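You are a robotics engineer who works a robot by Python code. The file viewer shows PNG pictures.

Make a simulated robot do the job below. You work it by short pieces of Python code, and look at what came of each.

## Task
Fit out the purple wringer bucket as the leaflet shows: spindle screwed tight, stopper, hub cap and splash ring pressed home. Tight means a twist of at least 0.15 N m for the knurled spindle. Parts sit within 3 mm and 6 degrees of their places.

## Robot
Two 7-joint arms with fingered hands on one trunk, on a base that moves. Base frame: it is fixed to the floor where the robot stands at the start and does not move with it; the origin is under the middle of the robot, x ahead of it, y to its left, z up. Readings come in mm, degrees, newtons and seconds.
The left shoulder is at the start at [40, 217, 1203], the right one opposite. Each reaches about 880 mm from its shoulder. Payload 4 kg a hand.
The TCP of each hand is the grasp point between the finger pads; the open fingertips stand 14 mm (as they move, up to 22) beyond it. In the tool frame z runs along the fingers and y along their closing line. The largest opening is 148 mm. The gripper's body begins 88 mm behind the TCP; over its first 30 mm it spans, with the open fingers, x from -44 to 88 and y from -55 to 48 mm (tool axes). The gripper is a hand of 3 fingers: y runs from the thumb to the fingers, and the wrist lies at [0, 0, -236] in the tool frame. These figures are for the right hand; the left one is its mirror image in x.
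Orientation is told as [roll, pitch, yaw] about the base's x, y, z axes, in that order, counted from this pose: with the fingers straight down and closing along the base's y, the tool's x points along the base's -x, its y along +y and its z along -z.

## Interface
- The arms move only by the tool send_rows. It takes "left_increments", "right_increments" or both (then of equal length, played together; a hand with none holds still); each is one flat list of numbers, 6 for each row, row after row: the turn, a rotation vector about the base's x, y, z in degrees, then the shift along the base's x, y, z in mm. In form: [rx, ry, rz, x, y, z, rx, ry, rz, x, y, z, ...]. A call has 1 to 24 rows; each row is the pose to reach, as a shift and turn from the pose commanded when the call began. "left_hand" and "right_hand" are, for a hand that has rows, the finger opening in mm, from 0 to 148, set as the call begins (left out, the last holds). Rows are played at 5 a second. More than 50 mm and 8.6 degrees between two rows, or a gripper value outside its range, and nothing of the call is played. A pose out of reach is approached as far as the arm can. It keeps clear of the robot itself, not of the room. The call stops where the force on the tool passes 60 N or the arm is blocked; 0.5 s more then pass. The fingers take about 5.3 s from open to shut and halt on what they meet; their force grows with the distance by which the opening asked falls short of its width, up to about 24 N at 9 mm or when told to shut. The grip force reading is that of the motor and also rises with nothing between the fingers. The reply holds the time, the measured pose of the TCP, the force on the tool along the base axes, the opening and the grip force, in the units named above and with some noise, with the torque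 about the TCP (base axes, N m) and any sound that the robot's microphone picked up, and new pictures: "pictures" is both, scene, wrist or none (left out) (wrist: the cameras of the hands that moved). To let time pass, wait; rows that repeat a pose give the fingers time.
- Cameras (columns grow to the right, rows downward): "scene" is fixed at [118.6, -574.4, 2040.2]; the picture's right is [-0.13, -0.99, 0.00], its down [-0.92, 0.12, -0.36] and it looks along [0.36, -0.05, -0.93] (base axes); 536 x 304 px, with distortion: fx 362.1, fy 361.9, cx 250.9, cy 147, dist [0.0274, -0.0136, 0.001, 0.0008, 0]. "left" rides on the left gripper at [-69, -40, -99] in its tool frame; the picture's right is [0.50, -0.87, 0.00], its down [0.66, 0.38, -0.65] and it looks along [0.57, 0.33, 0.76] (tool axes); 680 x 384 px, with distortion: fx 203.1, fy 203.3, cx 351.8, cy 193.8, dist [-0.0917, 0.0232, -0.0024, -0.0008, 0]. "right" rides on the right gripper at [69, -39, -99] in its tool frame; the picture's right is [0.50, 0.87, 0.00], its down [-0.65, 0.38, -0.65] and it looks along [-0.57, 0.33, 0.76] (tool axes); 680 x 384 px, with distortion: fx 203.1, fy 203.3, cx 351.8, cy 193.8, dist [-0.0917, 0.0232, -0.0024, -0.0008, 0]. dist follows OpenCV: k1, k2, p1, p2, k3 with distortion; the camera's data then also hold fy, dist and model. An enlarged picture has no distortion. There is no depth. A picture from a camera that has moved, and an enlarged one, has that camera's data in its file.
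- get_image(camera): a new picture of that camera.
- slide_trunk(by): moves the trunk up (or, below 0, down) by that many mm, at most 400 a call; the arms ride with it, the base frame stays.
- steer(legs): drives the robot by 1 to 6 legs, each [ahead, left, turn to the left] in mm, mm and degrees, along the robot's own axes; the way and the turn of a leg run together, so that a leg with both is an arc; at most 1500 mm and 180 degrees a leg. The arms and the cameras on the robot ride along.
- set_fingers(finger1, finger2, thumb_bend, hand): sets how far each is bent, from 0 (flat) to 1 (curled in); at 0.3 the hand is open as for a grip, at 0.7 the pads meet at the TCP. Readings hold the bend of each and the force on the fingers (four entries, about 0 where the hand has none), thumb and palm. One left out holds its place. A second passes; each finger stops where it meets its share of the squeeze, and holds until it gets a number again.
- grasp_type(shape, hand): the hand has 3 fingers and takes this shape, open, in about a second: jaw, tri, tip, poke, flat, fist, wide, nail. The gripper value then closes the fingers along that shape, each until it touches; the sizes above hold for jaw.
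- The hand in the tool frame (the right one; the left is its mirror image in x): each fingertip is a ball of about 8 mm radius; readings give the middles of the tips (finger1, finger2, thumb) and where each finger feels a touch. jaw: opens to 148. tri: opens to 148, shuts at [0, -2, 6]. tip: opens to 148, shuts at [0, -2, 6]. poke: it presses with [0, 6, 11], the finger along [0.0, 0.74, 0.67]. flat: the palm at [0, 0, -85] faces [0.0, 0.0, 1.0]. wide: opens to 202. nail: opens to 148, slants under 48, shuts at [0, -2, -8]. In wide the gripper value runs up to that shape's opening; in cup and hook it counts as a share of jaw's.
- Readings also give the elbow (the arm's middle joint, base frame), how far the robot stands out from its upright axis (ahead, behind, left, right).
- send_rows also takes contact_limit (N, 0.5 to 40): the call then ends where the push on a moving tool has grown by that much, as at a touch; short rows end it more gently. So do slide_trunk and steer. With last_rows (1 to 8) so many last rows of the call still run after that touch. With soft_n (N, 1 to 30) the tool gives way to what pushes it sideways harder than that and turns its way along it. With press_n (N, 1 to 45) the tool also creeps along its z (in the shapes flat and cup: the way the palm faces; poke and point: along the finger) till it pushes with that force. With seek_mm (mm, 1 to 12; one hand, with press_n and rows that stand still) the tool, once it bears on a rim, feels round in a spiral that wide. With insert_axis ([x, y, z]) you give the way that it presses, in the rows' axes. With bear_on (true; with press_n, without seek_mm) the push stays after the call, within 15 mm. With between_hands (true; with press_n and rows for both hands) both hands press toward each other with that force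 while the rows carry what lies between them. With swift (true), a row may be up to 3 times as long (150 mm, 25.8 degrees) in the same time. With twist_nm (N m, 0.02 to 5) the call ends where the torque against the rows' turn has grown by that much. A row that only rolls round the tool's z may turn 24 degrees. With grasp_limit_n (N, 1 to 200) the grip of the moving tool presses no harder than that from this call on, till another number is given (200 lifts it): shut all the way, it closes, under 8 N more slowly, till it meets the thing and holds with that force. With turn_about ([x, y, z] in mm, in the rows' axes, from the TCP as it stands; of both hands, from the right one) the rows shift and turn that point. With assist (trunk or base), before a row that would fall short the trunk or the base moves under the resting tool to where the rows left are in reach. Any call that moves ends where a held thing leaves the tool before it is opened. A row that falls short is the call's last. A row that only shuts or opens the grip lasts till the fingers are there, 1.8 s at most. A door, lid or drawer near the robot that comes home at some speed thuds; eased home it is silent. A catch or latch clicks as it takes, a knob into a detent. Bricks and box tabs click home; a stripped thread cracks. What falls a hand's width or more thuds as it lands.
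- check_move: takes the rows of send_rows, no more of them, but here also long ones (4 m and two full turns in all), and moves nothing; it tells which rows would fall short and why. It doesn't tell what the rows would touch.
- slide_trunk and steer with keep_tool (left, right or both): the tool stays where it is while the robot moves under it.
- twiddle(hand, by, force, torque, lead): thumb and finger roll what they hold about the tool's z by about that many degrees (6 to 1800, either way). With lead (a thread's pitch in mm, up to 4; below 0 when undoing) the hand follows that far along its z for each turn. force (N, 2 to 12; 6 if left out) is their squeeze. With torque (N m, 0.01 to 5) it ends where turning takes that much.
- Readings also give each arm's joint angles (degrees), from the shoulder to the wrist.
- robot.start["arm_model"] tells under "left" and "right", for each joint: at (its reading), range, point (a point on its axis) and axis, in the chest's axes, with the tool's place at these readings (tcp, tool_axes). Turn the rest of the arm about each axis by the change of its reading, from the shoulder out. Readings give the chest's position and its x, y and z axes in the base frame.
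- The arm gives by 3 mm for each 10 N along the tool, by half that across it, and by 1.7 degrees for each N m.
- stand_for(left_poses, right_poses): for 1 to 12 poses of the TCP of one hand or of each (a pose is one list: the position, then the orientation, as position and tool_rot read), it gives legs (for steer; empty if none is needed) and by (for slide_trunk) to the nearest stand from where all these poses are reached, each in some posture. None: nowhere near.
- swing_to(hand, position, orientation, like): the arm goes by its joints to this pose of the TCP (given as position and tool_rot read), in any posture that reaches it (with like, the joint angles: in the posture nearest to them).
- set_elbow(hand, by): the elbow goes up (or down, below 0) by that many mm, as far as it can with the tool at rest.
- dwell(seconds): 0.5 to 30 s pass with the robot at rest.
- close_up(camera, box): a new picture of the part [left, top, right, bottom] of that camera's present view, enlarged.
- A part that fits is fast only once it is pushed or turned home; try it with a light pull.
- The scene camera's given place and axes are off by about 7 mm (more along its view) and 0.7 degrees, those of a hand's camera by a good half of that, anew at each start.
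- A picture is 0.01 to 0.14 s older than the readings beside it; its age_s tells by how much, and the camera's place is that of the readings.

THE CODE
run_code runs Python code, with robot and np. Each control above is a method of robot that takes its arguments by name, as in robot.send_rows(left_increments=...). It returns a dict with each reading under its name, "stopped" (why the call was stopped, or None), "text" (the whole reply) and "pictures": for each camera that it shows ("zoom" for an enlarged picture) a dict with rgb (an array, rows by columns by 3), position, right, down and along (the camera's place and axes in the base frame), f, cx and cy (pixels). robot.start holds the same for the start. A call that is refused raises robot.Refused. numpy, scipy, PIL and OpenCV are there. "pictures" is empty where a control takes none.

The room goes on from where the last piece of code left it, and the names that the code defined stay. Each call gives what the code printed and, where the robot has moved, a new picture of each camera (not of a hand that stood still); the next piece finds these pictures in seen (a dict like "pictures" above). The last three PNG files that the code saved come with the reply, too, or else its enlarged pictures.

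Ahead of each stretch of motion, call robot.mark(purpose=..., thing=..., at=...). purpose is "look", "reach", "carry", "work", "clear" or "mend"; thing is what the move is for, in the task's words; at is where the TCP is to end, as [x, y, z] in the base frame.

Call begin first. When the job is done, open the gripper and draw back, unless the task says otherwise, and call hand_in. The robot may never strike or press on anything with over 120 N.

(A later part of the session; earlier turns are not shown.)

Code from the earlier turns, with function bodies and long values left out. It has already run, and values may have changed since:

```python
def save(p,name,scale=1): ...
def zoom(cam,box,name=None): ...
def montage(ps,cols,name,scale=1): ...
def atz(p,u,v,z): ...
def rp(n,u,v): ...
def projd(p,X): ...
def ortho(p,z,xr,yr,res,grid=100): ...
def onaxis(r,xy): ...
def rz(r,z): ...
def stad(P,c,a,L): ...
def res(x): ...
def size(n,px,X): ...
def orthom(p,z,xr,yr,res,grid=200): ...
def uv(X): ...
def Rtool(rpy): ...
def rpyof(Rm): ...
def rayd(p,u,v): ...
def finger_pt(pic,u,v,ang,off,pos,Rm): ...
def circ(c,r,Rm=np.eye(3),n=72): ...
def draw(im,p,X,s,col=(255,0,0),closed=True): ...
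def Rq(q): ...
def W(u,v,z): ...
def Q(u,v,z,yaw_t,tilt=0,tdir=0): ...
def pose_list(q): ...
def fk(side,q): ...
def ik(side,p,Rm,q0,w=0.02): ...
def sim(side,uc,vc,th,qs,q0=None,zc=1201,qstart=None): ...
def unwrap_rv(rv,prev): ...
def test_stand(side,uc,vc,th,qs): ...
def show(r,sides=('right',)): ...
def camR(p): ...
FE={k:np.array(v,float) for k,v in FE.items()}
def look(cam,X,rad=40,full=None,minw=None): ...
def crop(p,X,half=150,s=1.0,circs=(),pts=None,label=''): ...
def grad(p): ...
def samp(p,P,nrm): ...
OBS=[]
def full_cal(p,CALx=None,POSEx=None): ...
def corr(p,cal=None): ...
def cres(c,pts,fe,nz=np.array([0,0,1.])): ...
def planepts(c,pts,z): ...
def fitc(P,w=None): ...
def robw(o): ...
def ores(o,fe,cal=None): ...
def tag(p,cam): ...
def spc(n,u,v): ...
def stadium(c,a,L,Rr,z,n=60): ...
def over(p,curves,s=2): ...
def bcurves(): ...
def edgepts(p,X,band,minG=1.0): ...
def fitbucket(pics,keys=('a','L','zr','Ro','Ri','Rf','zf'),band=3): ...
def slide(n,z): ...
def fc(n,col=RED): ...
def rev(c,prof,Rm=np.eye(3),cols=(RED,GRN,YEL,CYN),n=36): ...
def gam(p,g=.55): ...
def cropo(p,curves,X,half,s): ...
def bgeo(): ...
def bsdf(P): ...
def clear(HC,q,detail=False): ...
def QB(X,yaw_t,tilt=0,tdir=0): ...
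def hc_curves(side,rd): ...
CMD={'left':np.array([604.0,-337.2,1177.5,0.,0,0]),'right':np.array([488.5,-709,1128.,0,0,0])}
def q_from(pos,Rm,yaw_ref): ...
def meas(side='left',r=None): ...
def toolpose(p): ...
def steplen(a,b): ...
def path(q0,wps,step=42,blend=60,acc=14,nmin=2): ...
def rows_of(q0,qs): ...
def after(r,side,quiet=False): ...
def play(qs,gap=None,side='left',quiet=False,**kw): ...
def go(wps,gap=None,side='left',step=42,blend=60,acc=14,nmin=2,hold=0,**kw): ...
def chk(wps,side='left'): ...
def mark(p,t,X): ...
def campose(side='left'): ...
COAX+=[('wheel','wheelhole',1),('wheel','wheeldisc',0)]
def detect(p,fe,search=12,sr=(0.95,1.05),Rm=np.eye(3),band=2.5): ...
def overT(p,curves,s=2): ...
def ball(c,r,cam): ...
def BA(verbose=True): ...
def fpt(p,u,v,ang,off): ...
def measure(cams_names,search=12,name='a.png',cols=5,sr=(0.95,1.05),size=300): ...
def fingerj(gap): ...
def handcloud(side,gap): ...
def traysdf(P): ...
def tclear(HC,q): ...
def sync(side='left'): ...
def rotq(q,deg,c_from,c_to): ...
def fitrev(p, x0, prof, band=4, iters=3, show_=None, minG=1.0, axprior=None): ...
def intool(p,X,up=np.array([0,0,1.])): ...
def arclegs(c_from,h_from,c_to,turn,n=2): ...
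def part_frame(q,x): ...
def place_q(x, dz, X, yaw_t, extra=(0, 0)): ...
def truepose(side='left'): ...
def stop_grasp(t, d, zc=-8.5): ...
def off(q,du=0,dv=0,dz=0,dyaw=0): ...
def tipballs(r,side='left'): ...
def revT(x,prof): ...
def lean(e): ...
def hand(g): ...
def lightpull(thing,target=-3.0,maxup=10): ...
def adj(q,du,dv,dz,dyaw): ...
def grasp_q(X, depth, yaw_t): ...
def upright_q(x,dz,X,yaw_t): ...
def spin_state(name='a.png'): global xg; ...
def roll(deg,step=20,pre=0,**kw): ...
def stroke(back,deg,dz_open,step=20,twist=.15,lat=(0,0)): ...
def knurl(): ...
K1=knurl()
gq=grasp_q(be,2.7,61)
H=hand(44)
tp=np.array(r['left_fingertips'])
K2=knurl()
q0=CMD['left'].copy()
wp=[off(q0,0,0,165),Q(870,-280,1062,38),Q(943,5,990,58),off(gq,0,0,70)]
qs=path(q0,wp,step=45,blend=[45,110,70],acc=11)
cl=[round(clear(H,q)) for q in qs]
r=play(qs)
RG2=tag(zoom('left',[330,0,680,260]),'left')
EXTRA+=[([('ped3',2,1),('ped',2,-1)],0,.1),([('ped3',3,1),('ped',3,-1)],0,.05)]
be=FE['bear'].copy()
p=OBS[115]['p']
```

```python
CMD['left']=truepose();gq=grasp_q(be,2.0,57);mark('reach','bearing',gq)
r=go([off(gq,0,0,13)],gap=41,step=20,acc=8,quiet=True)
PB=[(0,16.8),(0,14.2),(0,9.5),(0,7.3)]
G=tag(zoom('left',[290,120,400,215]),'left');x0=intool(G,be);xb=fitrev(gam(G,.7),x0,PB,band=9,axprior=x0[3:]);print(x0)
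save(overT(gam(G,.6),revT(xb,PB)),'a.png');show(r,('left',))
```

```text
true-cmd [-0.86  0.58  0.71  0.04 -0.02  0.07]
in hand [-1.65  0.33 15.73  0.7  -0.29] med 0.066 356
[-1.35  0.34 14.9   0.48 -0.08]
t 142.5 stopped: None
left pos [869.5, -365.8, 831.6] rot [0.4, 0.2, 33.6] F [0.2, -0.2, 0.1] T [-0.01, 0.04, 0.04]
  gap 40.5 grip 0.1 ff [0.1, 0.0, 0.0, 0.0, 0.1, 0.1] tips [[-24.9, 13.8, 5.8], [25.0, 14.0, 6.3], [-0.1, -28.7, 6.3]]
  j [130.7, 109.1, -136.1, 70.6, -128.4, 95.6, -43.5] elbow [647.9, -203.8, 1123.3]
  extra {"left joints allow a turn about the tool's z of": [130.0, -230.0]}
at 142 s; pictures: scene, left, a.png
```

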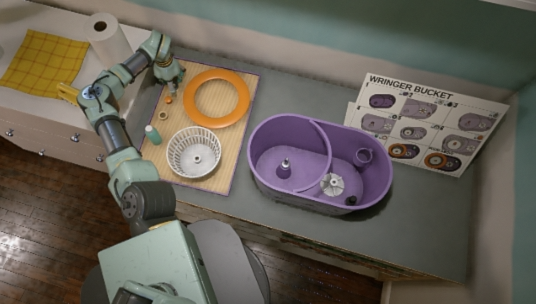

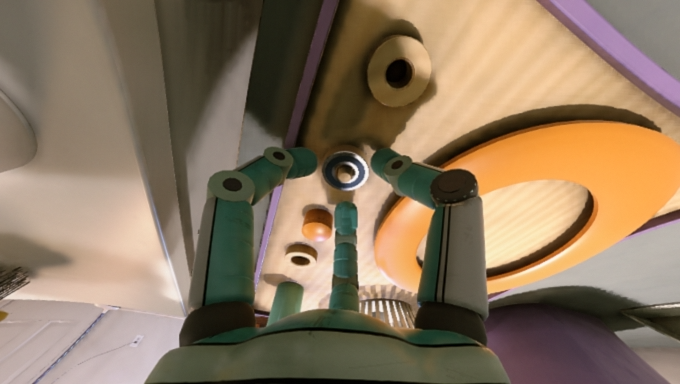

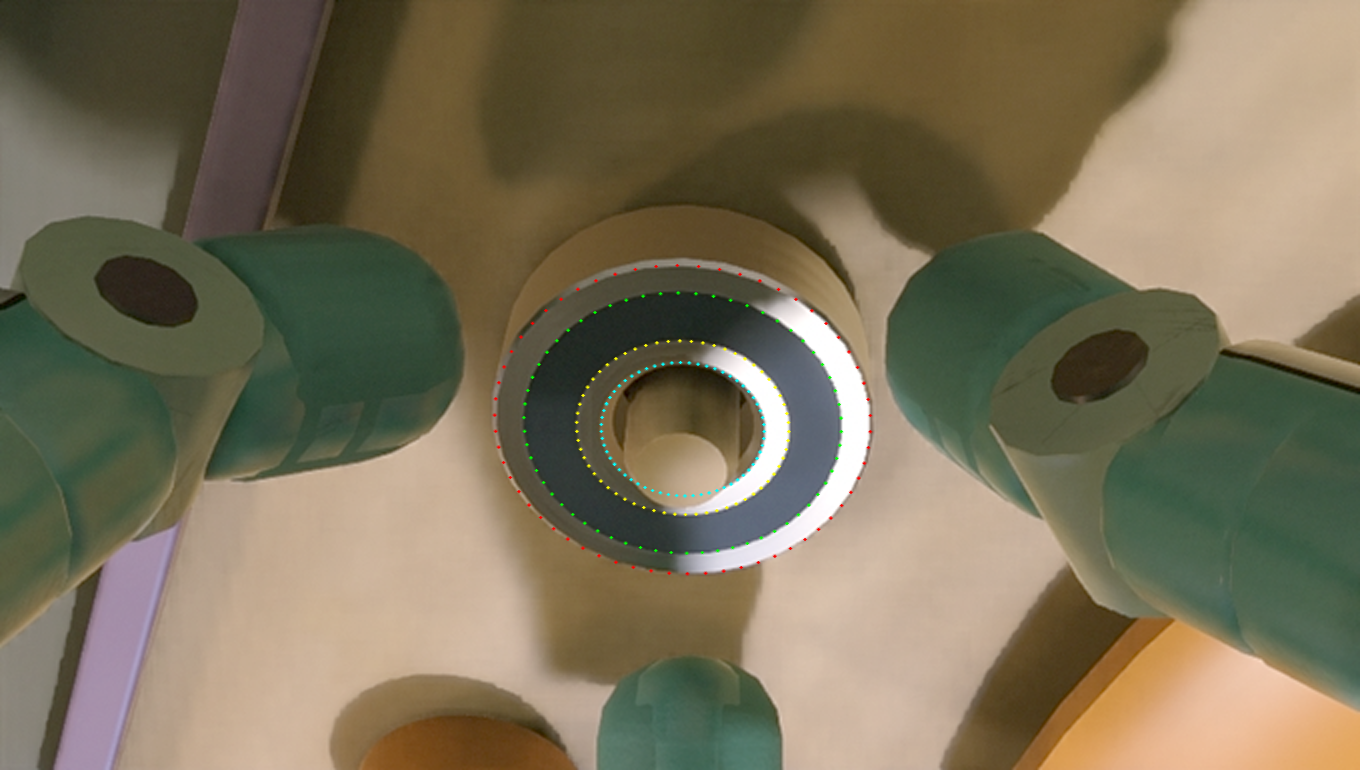

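```python
q=off(CMD['left'],0,0,-17);q[4:]+=[-.3,.35]
r=go([q],step=4,acc=4,contact_limit=2.5)
G=tag(zoom('left',[290,125,400,220]),'left');x0=intool(G,be);xb=fitrev(gam(G,.7),x0,PB,band=12,axprior=x0[3:]);print(x0)
save(overT(gam(G,.6),revT(xb,PB)),'a.png')
```

```text
t 143.9 stopped: stopped in row 5 (left hand): the force on the tool changed by as much as was asked; the commanded pose now lies on the row's line, as far along as the tool got
left pos [871.8, -365.5, 821.3] rot [-0.2, 0.0, 33.5] F [0.2, 0.4, 0.2] T [-0.05, 0.0, 0.02]
  gap 40.6 grip 0.2 ff [0.0, 0.2, 0.0, 0.0, 0.0, 0.1] tips [[-24.3, 13.8, 6.1], [25.0, 14.0, 6.3], [-0.1, -28.7, 6.3]]
  j [133.3, 110.2, -137.9, 70.5, -129.4, 94.9, -43.6] elbow [643.9, -206.0, 1117.1]
  extra {"left joints allow a turn about the tool's z of": [130.0, -230.0], 'stopped in row 5 (left hand)': "the force on the tool changed by as much as was asked; the commanded pose now lies on the row's line, as far along as the tool got"}
  meas-cmd [0. 0. 0. 0. 0. 0.]
in hand [-1.6   1.    6.46  0.16 -0.14] med 0.069 355
[-1.56  0.64  5.62 -0.06 -0.08]
at 144 s; pictures: scene, left, a.png
```

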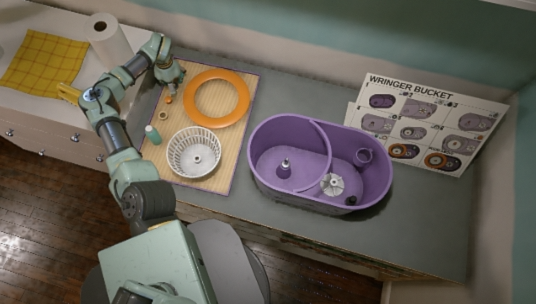

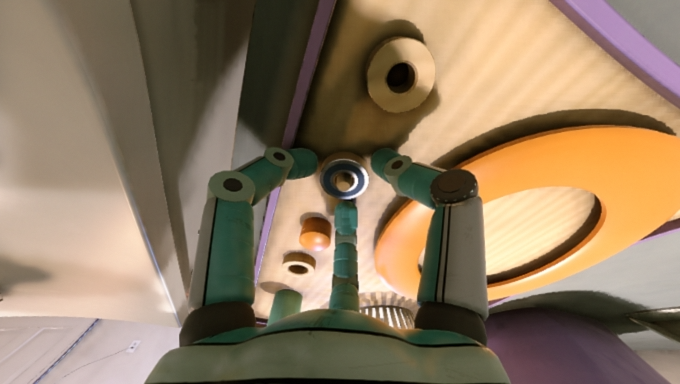

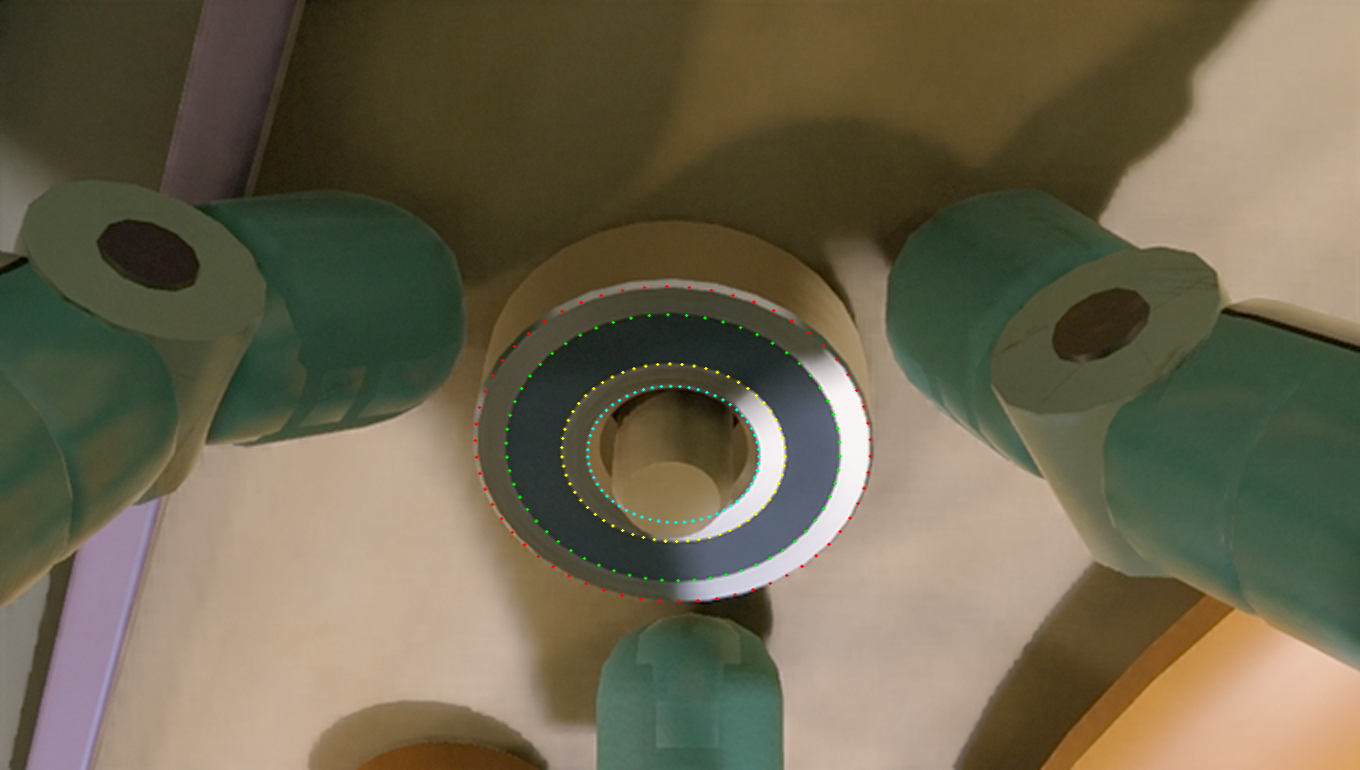

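```python
q=CMD['left'].copy();r=play([q,q,q],press_n=3)
tc=r.get('left_touch');print(tc)
q=CMD['left'].copy();r=play([q,q],gap=0,press_n=3,grasp_limit_n=8)
G=tag(zoom('left',[290,125,400,220]),'left');xb=fitrev(gam(G,.7),xb,PB,band=10)
save(overT(gam(G,.6),revT(xb,PB)),'a.png')
```

```text
t 144.8 stopped: None
left pos [871.5, -365.8, 821.0] rot [-0.2, 0.0, 33.5] F [-0.2, 0.0, 2.3] T [0.05, 0.06, 0.0]
  gap 40.6 grip 0.0 ff [1.3, 1.5, 0.1, 0.0, 0.1, 0.0] tips [[-24.3, 13.8, 6.1], [25.0, 14.0, 6.3], [-0.1, -28.7, 6.3]]
  j [133.5, 110.1, -138.4, 70.2, -129.2, 94.6, -43.5] elbow [648.3, -204.2, 1113.6]
  extra {'left_mean force': [-0.02, 0.62, 2.67], 'left_touch': [[-22.8, 14.4, 14.8], [23.5, 14.7, 15.6], None], 'right_mean force': [-0.07, -0.22, -0.35], "left joints allow a turn about the tool's z of": [130.0, -230.0]}
  meas-cmd [0. 0. 0. 0. 0. 0.]
[[-22.8, 14.4, 14.8], [23.5, 14.7, 15.6], None]
t 145.9 stopped: None
left pos [871.7, -365.4, 821.2] rot [-0.2, 0.0, 33.5] F [0.2, -0.3, 0.7] T [0.03, -0.04, 0.01]
  gap 29.7 grip 7.9 ff [7.9, 6.6, 0.0, 0.0, 7.5, 0.1] tips [[-19.2, 11.0, 6.2], [19.3, 11.4, 5.2], [-0.2, -22.4, 5.4]]
  j [133.3, 110.2, -138.1, 70.5, -129.3, 94.5, -43.4] elbow [646.1, -201.8, 1115.8]
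  extra {'left_mean force': [0.99, 0.25, 1.82], 'left_touch': [[-14.9, 9.8, 7.1], [15.4, 8.1, 4.7], [0.2, -16.1, 6.2]], 'right_mean force': [-0.74, 0.24, -0.05], "left joints allow a turn about the tool's z of": [130.0, -230.0]}
  meas-cmd [0. 0. 0. 0. 0. 0.]
in hand [-0.9   1.53  5.47 -0.45  0.28] med 0.069 334
at 146 s; pictures: scene, left, a.png
```

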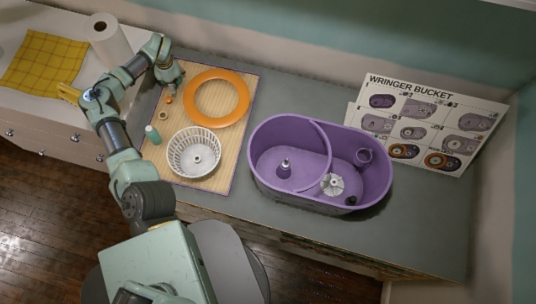

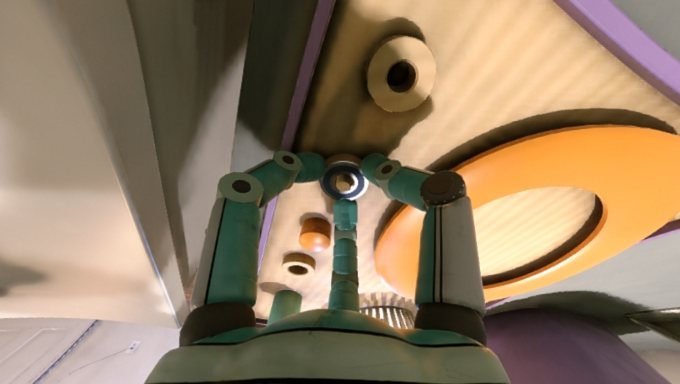

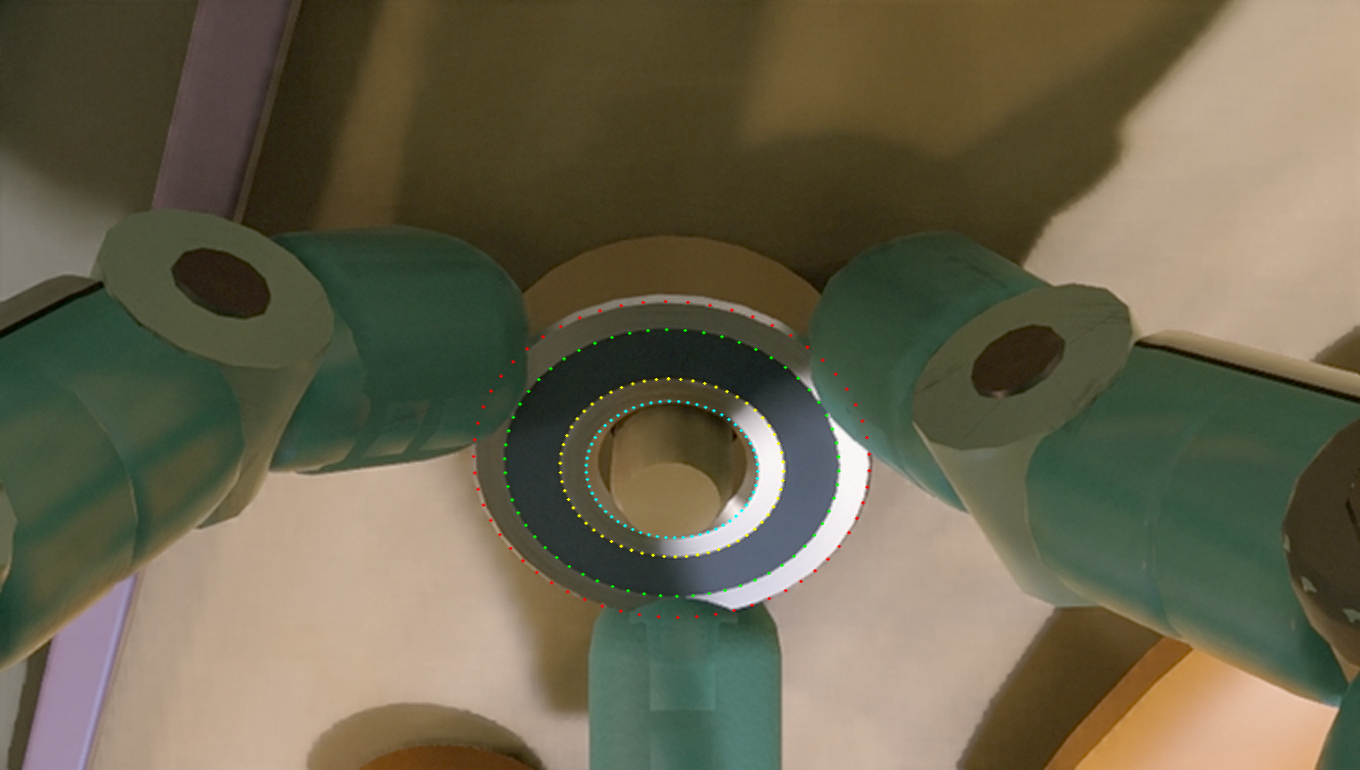

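```python
FC=np.array([-1.4,.9,.7])
q0=CMD['left'].copy();mark('carry','bearing',FE['collar2'][:3]+[0,0,15])
r=play(np.array([off(q0,0,0,h) for h in (3,9,17,25,35,45,50)]))
G=tag(zoom('left',[290,125,400,220]),'left');xb=fitrev(gam(G,.7),xb,PB,band=10)
save(overT(gam(G,.6),revT(xb,PB)),'a.png')
```

```text
t 147.8 stopped: None
left pos [870.9, -364.2, 869.0] rot [-0.2, 0.0, 33.5] F [0.2, 0.3, 0.0] T [-0.01, 0.02, -0.01]
  gap 29.7 grip 8.3 ff [7.1, 6.7, 0.1, 0.1, 7.0, 0.0] tips [[-19.2, 11.0, 6.2], [19.3, 11.4, 5.2], [-0.2, -22.4, 5.4]]
  j [123.5, 109.2, -124.5, 74.4, -131.0, 101.8, -45.0] elbow [646.7, -196.5, 1136.6]
  extra {'left_touch': [[-13.8, 9.1, 5.2], [14.8, 7.8, 5.0], [-0.4, -15.8, 5.5]], "left joints allow a turn about the tool's z of": [130.0, -230.0]}
  meas-cmd [-0.8  1.2 -2.2  0.   0.   0. ]
in hand [-0.98  1.5   5.36 -0.72  0.03] med 0.063 336
at 148 s; pictures: scene, left, a.png
```

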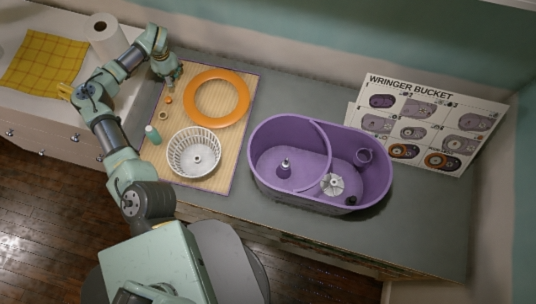

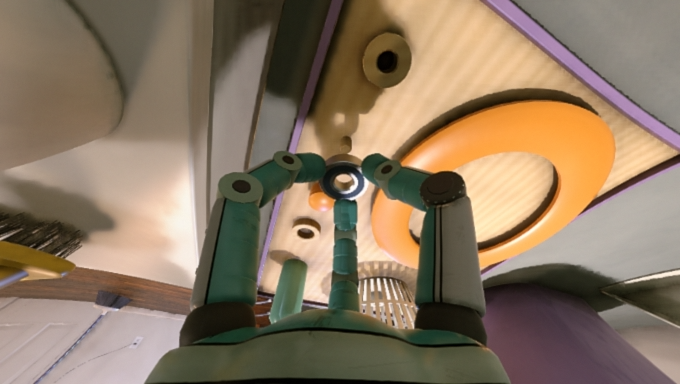

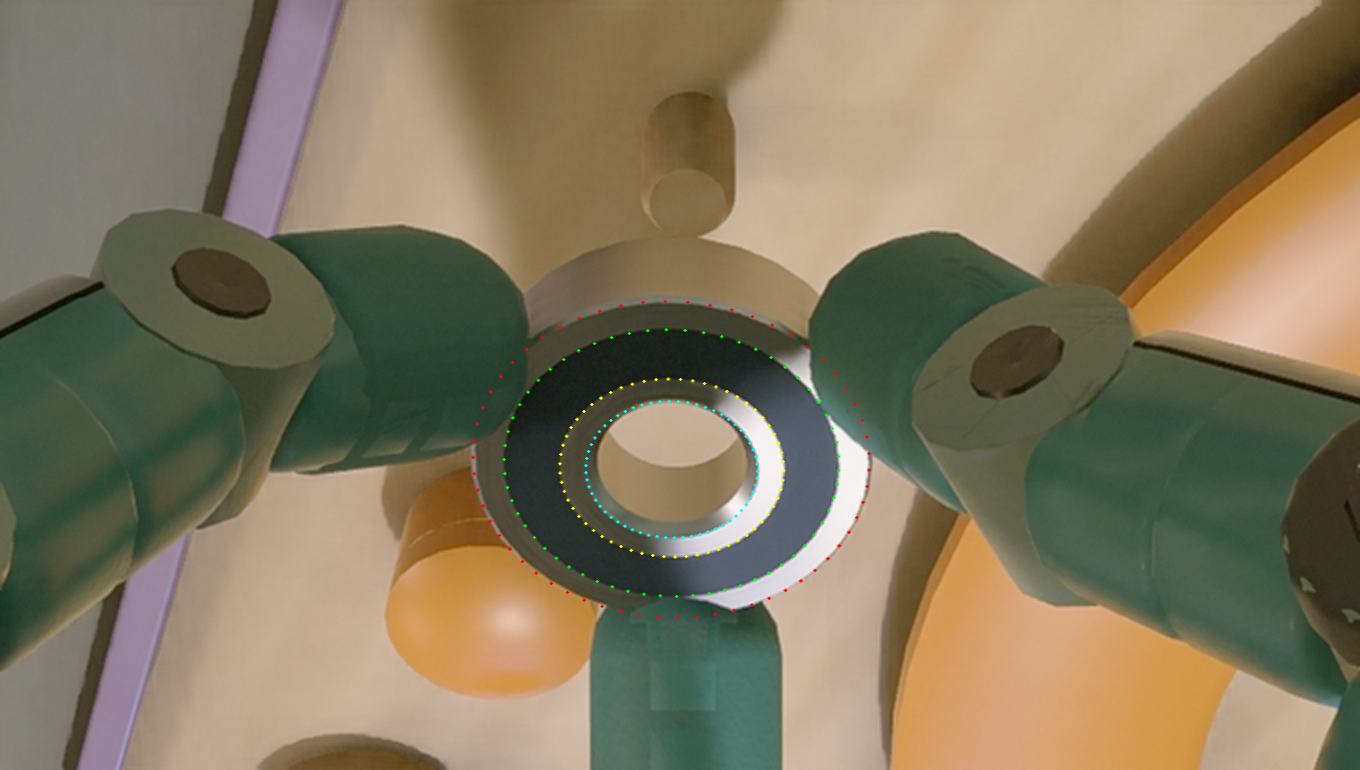

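```python
RG3=tag(zoom('left',[360,90,630,285]),'left')
sync();sp_=FE['spintop2'].copy();tq=place_q(xb,-10,sp_[:3]+[0,0,38],30)
wp=[Q(925,-30,1045,55),Q(865,-290,1066,42),off(tq,0,0,60),tq]
qs=path(CMD['left'],wp,step=42,blend=[100,100,40],acc=9);H=hand(32);cl=[round(clear(H,q)) for q in qs];print(len(qs),cl,chk(wp))
assert min(cl)>15 and len(qs)<=24
r=play(qs);campose()
measure([('left',['collar2','spintop2'])],search=4,cols=4,size=400,name='b.png',sr=(.97,1.03))
G=tag(zoom('left',[285,110,405,215]),'left');xb=fitrev(gam(G,.7),xb,PB,band=7)
save(overT(gam(G,.6),revT(xb,PB)),'a.png')
```

```text
cam-cmd [-2.8   1.12 -0.57 -0.03  0.05  0.08]
21 [356, 355, 347, 337, 321, 298, 268, 233, 196, 159, 123, 89, 57, 34, 32, 38, 62, 76, 65, 59, 57] every row is in reach
t 153.0 stopped: None
left pos [479.8, -733.1, 996.2] rot [-0.6, -0.2, 6.3] F [-0.3, -0.1, 0.0] T [-0.02, 0.0, -0.01]
  gap 29.7 grip 7.8 ff [7.0, 6.7, 0.0, 0.0, 7.1, 0.1] tips [[-19.2, 11.0, 6.2], [19.3, 11.4, 5.2], [-0.2, -22.4, 5.4]]
  j [86.7, 53.7, -79.7, 116.0, -130.2, 120.3, 11.7] elbow [656.1, -515.8, 1198.6]
  extra {'left_touch': [[-13.6, 8.8, 5.0], [14.7, 8.1, 5.1], [-0.9, -16.4, 5.3]], "left joints allow a turn about the tool's z of": [190.0, -180.0]}
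  meas-cmd [ 0.11  0.24 -0.26 -0.   -0.15 -0.14]
cam-cmd [-0.17  0.19  1.47  0.08 -0.07 -0.11]
in hand [-1.13  1.39  5.12 -0.48  0.07] med 0.059 329
at 153 s; pictures: scene, left, b.png, a.png
```

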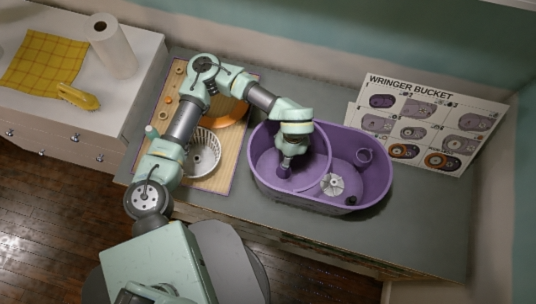

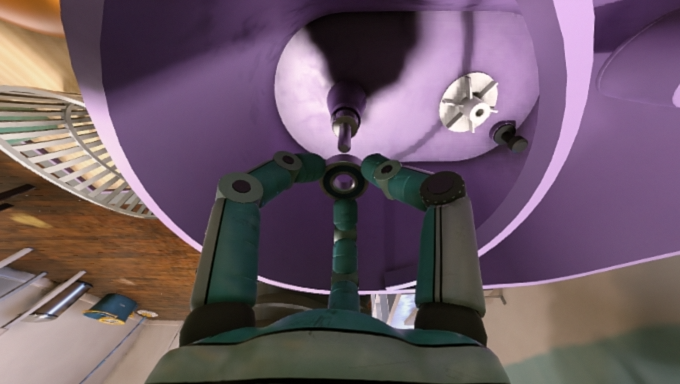

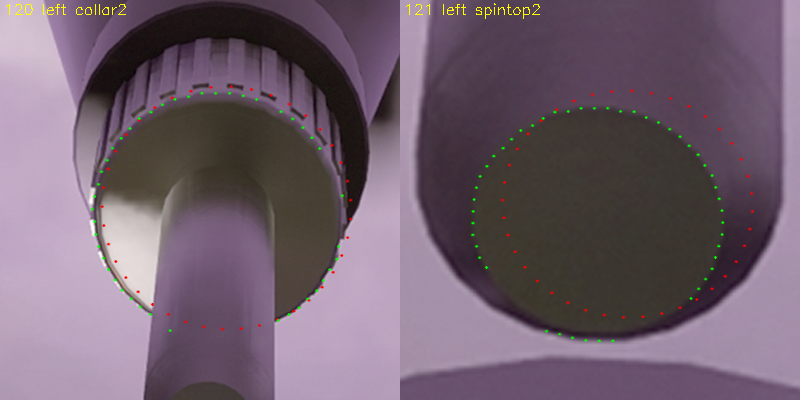

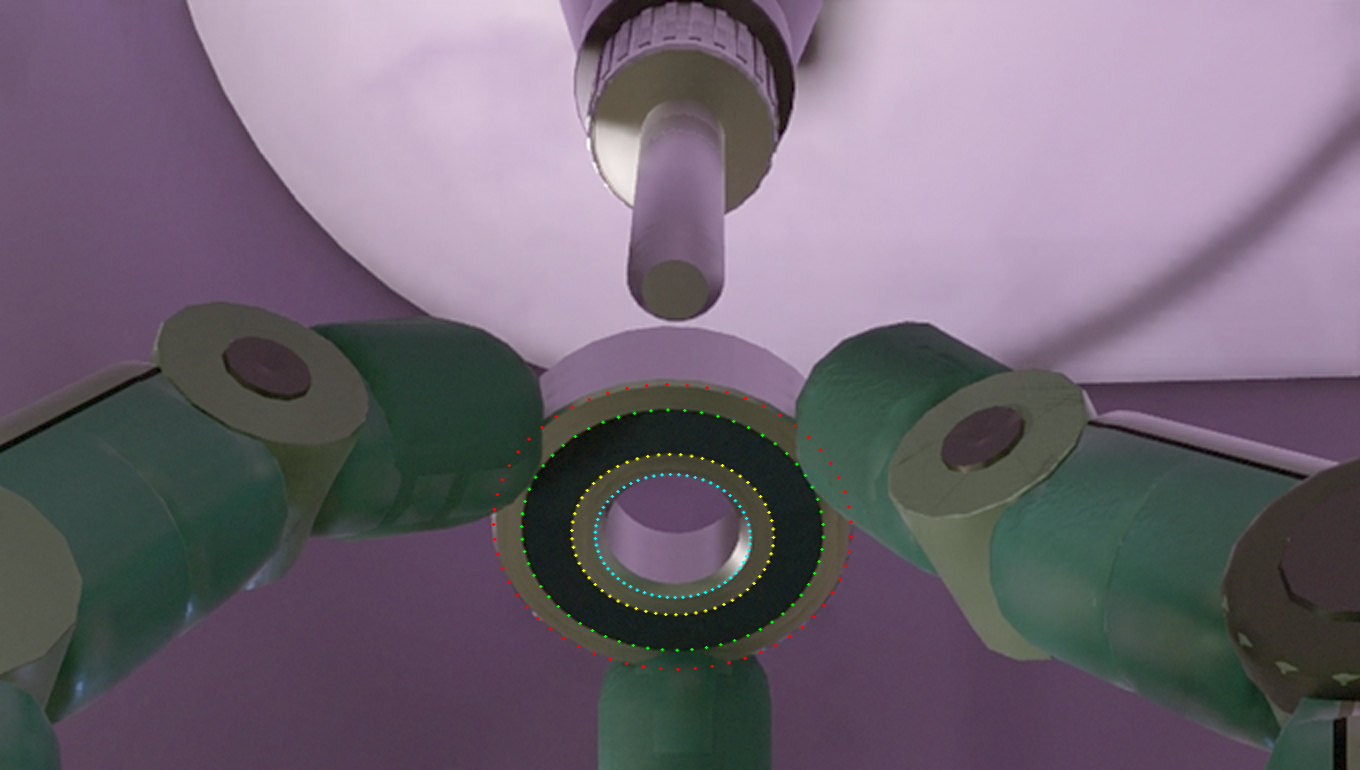

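```python
BA(['spintop2','collar2']);sp_=FE['spintop2'].copy();CMD['left']=truepose()
wp=[place_q(xb,-10,sp_[:3]+[0,0,h],30) for h in (20,-49)]
r=go(wp,step=5,acc=4,blend=8,contact_limit=3)
G=tag(zoom('left',[285,125,405,235]),'left');xb=fitrev(gam(G,.7),xb,PB,band=9)
o,Rm=part_frame(q_from(*toolpose(G),CMD['left'][3]),xb);print('bearing bottom above collar',o-10*Rm[:,2]-FE['collar2'][:3])
save(overT(gam(G,.6),revT(xb,PB)),'a.png')
```

```text
collar2 [ 480.56 -731.7   897.53   13.36] sd [0.37 0.37 0.82] uv [ 734.14 -476.83]
spintop2 [ 480.5  -731.62  943.24    3.99] sd [0.36 0.37 0.71] uv [ 734.05 -476.78]
left [ 4.32 -0.77 -7.2  -0.06 -0.24  0.16] [0.1  0.1  0.1  0.06 0.05 0.06]
pose rms [0.47 0.56 0.48 0.03 0.02 0.03] now [ 0.69 -0.28 -0.16  0.02  0.02  0.  ] bad []
true-cmd [-0.14 -0.62  1.39  0.09 -0.08 -0.09]
t 157.5 stopped: stopped in row 19 (left hand): the force on the tool changed by as much as was asked; the commanded pose now lies on the row's line, as far along as the tool got
left pos [479.9, -734.0, 912.6] rot [-0.5, -0.2, 6.3] F [0.3, 1.2, 1.6] T [0.02, 0.0, 0.0]
  gap 29.7 grip 7.6 ff [8.1, 7.2, 0.0, 0.0, 7.5, 0.0] tips [[-19.2, 11.0, 6.2], [19.2, 10.7, 6.6], [0.0, -20.9, 6.5]]
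  j [75.7, 53.5, -81.3, 115.3, -135.3, 110.4, 15.9] elbow [659.0, -511.1, 1149.6]
  extra {'left_touch': [[-15.4, 8.8, 4.6], [15.9, 7.6, 6.0], [-0.6, -16.4, 4.5]], "left joints allow a turn about the tool's z of": [200.0, -180.0], 'stopped in row 19 (left hand)': "the force on the tool changed by as much as was asked; the commanded pose now lies on the row's line, as far along as the tool got"}
  meas-cmd [0. 0. 0. 0. 0. 0.]
in hand [-1.18  1.62  4.9  -0.3  -0.48] med 0.063 296
bearing bottom above collar [ 0.27  0.03 -0.02]
at 158 s; pictures: scene, left, a.png
```

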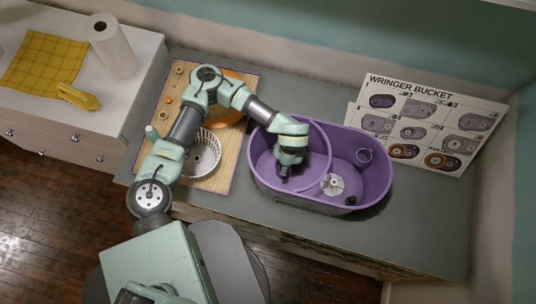

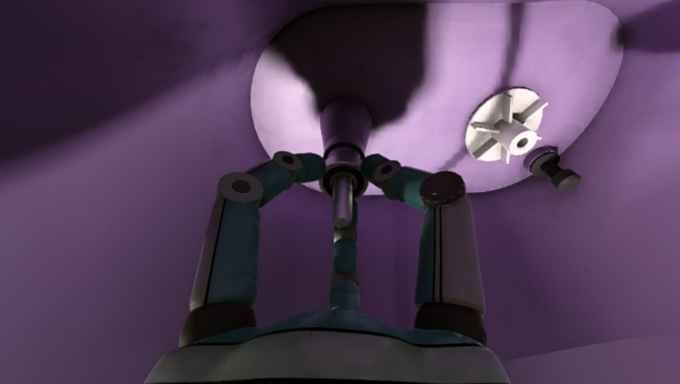

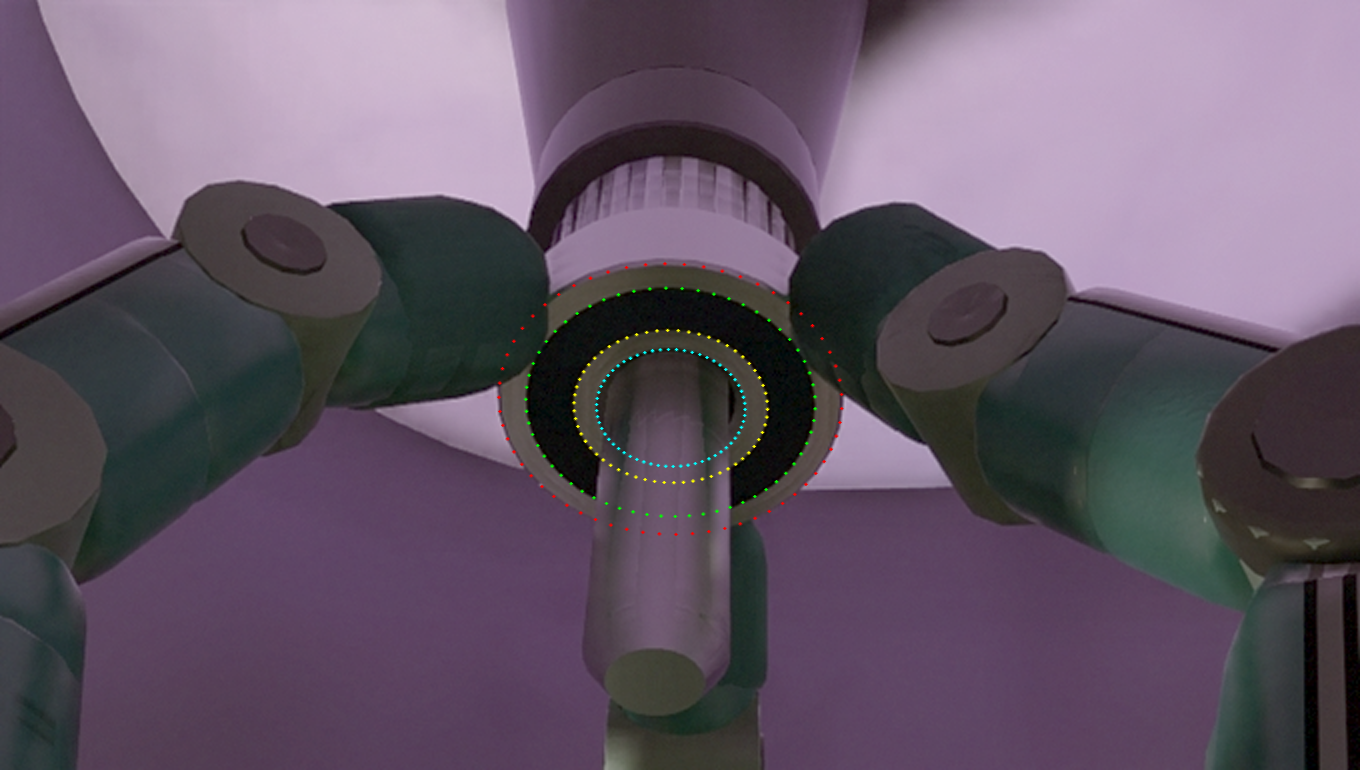

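```python
sync();q0=CMD['left'].copy();hb=FE['hub'].copy();cp=FE['cap'].copy();bt=FE['bottle'].copy();hd=FE['hold2'].copy()
def tst(du,dv,dz,seq): return chk([off(q0,0,0,150)]+[off(q,-du,-dv,-dz) for q in seq])[:200]
sb=[Q(800,-300,1055,45),off(grasp_q(hb,7,60),0,0,110),grasp_q(hb,7,60),off(grasp_q(hb,7,60),0,0,50),Q(790,-230,1070,50),Q(734,-477,1075,30),Q(734,-477,930,30),Q(734,-477,1060,30),Q(850,-280,1060,45),off(grasp_q(cp,7,60),0,0,70),grasp_q(cp,7,60)]
sbt=[Q(830,-280,1060,45),off(grasp_q(bt,8,60),0,0,60),grasp_q(bt,8,60),off(grasp_q(bt,8,60),20,0,110),Q(850,-330,1150,50),off(grasp_q(hd,0,30),0,0,180),off(grasp_q(hd,0,30),0,0,60)]
for o_ in [(0,0,125),(0,0,80),(-40,-70,0),(-40,-70,80),(-30,-40,100),(0,-60,100)]: print(o_,'\n  ',tst(*o_,sb),'\n  ',tst(*o_,sbt))
```

```text
cam-cmd [-0.2   0.67 -0.18  0.08  0.03  0.05]
(0, 0, 125) 
   every row is in reach 
   every row is in reach
(0, 0, 80) 
   every row is in reach 
   every row is in reach
(-40, -70, 0) 
   every row is in reach 
   left hand would fall short: row 6, 7, 8 (row 6: joint 6 at its end (1 is at the shoulder); short by 75.0 mm and 2.0 degrees; another posture of the arm reaches the last pose; with assist the robot loo
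(-40, -70, 80) 
   every row is in reach 
   every row is in reach
(-30, -40, 100) 
   every row is in reach 
   every row is in reach
(0, -60, 100) 
   every row is in reach 
   every row is in reach
at 158 s; pictures: scene
```

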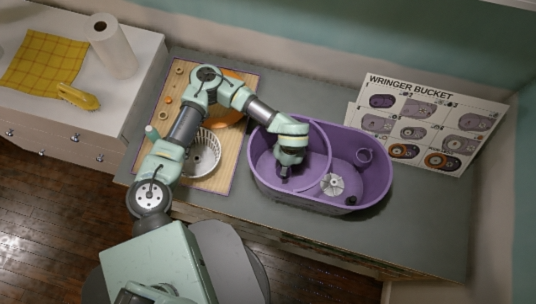

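```python
mark('clear','bearing',off(q0,0,0,115))
r=play([q0],gap=44,quiet=True);print(r['left_finger_gap'],r['left_finger forces'])
r=robot.slide_trunk(by=115);CMD['left'][2]+=115;after(r,'left');print(r['trunk travel left (down, up)']);sync()
FE['bear2']=np.r_[FE['collar2'][:3]+[0,0,10],14.2]
measure([('left',['bear2','spintop2'])],search=4,cols=4,size=400,name='b.png',sr=(.97,1.03))
gq=grasp_q(hb,7.5,50);q0=CMD['left'].copy()
wp=[off(q0,5,25,32),Q(775,-260,1055,42),off(gq,0,0,135),off(gq,0,0,70)]
qs=path(q0,wp,step=42,blend=[20,80,30],acc=10);H=hand(44)
print(len(qs),[round(clear(H,q)) for q in qs],chk(wp+[gq]));print(qs[-6:])
```

```text
43.6 [0.0, 0.0, 0.1, 0.0, 0.0, 0.0]
t 160.8 stopped: None
left pos [479.9, -734.9, 1027.0] rot [-0.6, -0.2, 6.3] F [0.6, 0.4, 0.0] T [0.0, 0.02, 0.01]
  gap 43.6 grip 0.0 ff [0.0, 0.0, 0.1, 0.0, 0.1, 0.0] tips [[-25.8, 15.3, 6.5], [24.5, 15.5, 5.6], [0.2, -30.1, 6.1]]
  j [75.5, 53.5, -81.4, 115.3, -135.4, 110.2, 16.0] elbow [655.1, -509.2, 1267.9]
  meas-cmd [ 0.1  -1.23 -0.51 -0.04 -0.02  0.07]
[-491.0, 15.0]
cam-cmd [-0.2   0.75 -0.46  0.01 -0.04  0.04]
14 [66, 63, 50, 28, 27, 31, 56, 77, 96, 115, 131, 133, 133, 133] every row is in reach
[[ 578.73 -485.3  1004.39   22.77    0.      0.  ]
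 [ 566.01 -454.32  979.84   24.93    0.      0.  ]
 [ 558.57 -436.2   949.74   26.19    0.      0.  ]
 [ 557.89 -434.56  923.18   26.3     0.      0.  ]
 [ 557.89 -434.56  906.37   26.3     0.      0.  ]
 [ 557.89 -434.56  899.45   26.3     0.      0.  ]]
at 161 s; pictures: scene, right, left, b.png
```

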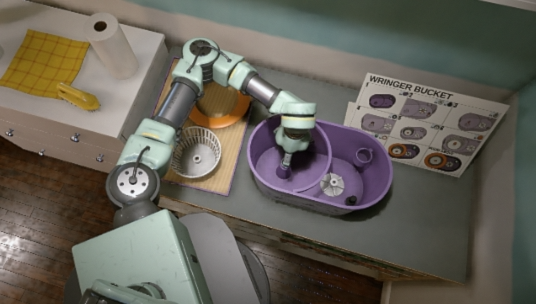

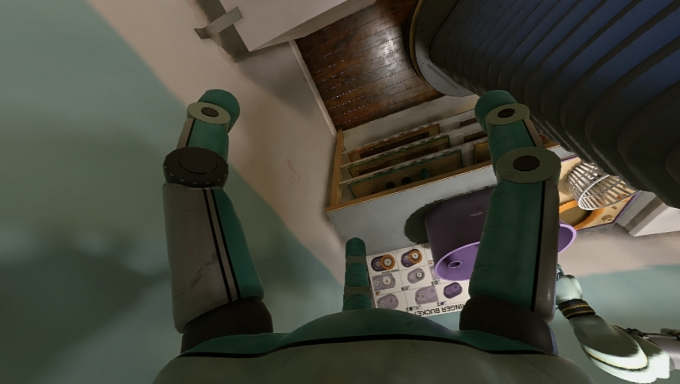

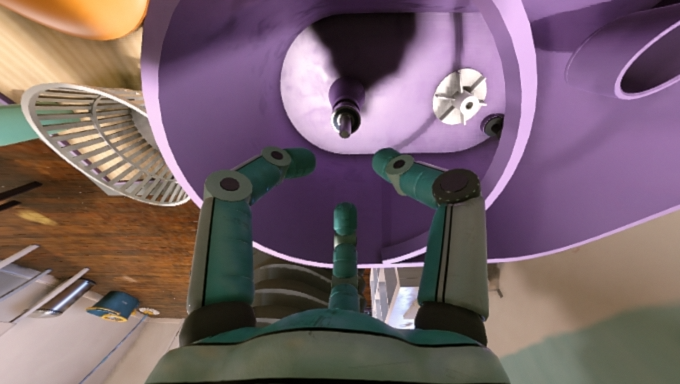

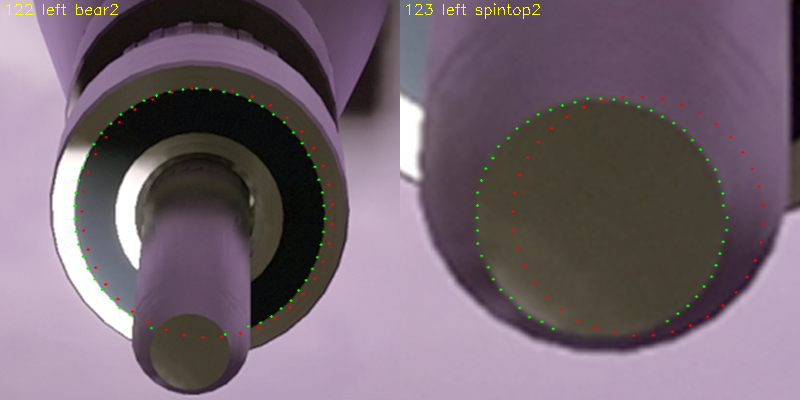

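```python
OBS[122]['ok']=False
mark('reach','basket',gq);r=play(qs);campose()
FE['hubhole']=np.r_[hb[:3],7.4];COAX.append(('hub','hubhole',1))
measure([('left',['hub','hubhole'])],search=5,cols=4,size=400,name='b.png',sr=(.95,1.05))
BA(['hub','hubhole']);hb=FE['hub'].copy()
Gk=tag(zoom('left',[180,0,520,260]),'left');save(over(Gk,rev(hb,[(0,13.7),(-20,13.9),(-20,59),(72,86.5),(72,91)],n=60)),'a.png')
```

```text
t 164.6 stopped: None
left pos [558.8, -433.9, 899.1] rot [-0.1, -0.1, 26.3] F [-0.4, -0.4, 0.2] T [0.0, 0.01, -0.02]
  gap 43.7 grip 0.1 ff [0.0, 0.0, 0.1, 0.0, 0.0, 0.1] tips [[-25.8, 15.3, 6.5], [24.5, 15.5, 5.6], [0.2, -30.1, 6.1]]
  j [55.3, 95.1, -108.1, 136.7, -149.4, 63.8, 48.4] elbow [675.4, -251.7, 1315.8]
  extra {"left joints allow a turn about the tool's z of": [220.0, -130.0]}
  meas-cmd [ 0.91  0.66 -0.35 -0.   -0.13  0.05]
cam-cmd [-0.17  1.17  2.46  0.03 -0.07 -0.02]
hub [ 558.8  -432.97  830.38   13.84] sd [0.31 0.32 0.56] uv [ 685.7  -171.85]
hubhole [ 558.73 -432.76  831.09    7.5 ] sd [0.33 0.34 0.67] uv [ 685.56 -171.68]
left [ 4.33 -0.77 -7.2  -0.05 -0.23  0.16] [0.1  0.1  0.1  0.06 0.05 0.06]
pose rms [0.5  0.55 0.45 0.03 0.02 0.03] now [ 0.61 -0.22  0.18  0.01  0.02  0.  ] bad []
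at 165 s; pictures: scene, left, b.png, a.png
```

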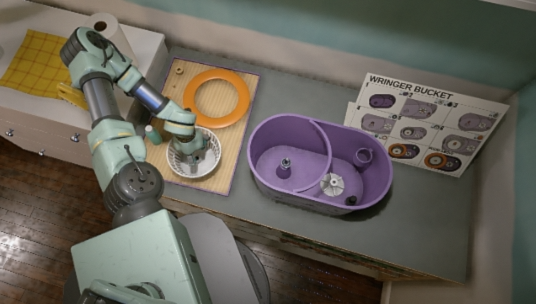

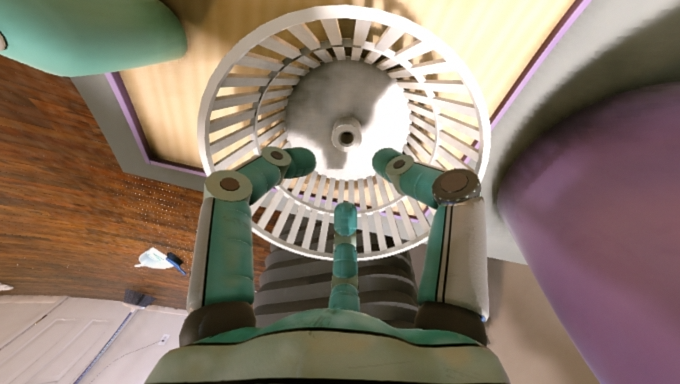

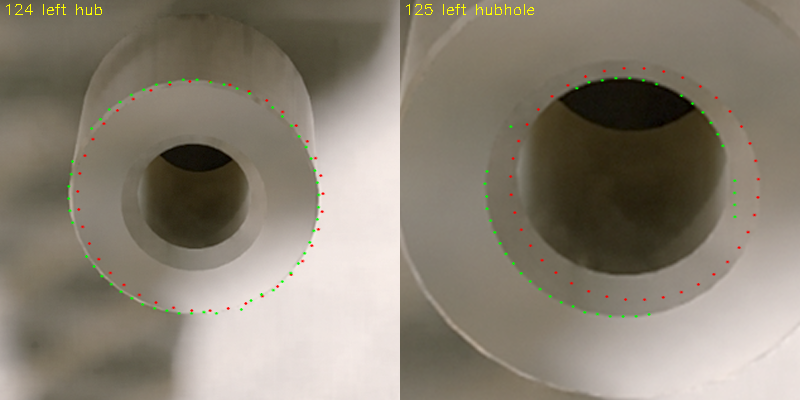

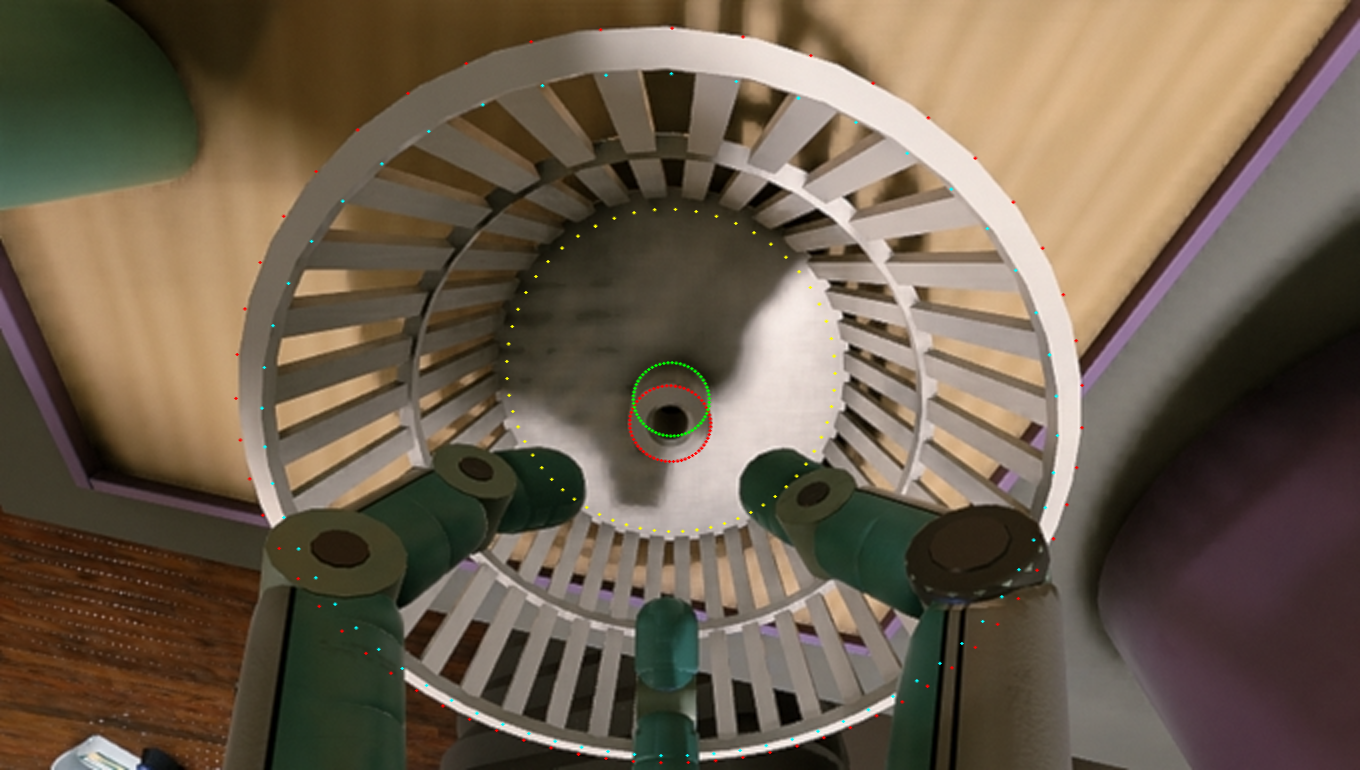

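```python
OBS[125]['ok']=False
CMD['left']=truepose();gq=grasp_q(hb,7.5,50)
r=go([gq],step=18,acc=6);campose()
PK=[(0,13.6),(0,7.8),(-1.5,6.3),(72,86.8),(72,90.8)]
G=tag(zoom('left',[290,135,400,230]),'left');x0=intool(G,hb);xk=fitrev(gam(G,.7),x0,PK[:3],band=10,axprior=x0[3:]);print(x0)
save(overT(gam(G,.8),revT(xk,PK[:3])),'a.png')
```

```text
true-cmd [-0.15  0.51  2.17  0.04 -0.08 -0.01]
t 166.4 stopped: None
left pos [558.9, -434.6, 829.6] rot [-0.1, -0.1, 26.3] F [0.4, 0.3, 1.1] T [-0.01, 0.02, -0.01]
  gap 43.7 grip 0.0 ff [0.0, 0.0, 0.1, 0.0, 0.1, 0.1] tips [[-25.8, 15.3, 6.5], [24.5, 15.5, 5.6], [0.2, -30.1, 6.1]]
  j [48.6, 85.3, -112.5, 126.4, -157.1, 54.3, 60.4] elbow [684.2, -294.0, 1273.3]
  extra {"left joints allow a turn about the tool's z of": [240.0, -110.0]}
  meas-cmd [ 0.96 -0.2   0.02 -0.   -0.13  0.05]
cam-cmd [ 1.16 -0.02 -1.33  0.1  -0.12 -0.13]
in hand [-3.71 -0.06 -3.58  1.05 -0.45] med 0.134 249
[-0.37  1.43 -2.13  0.06  0.16]
at 166 s; pictures: scene, left, a.png
```

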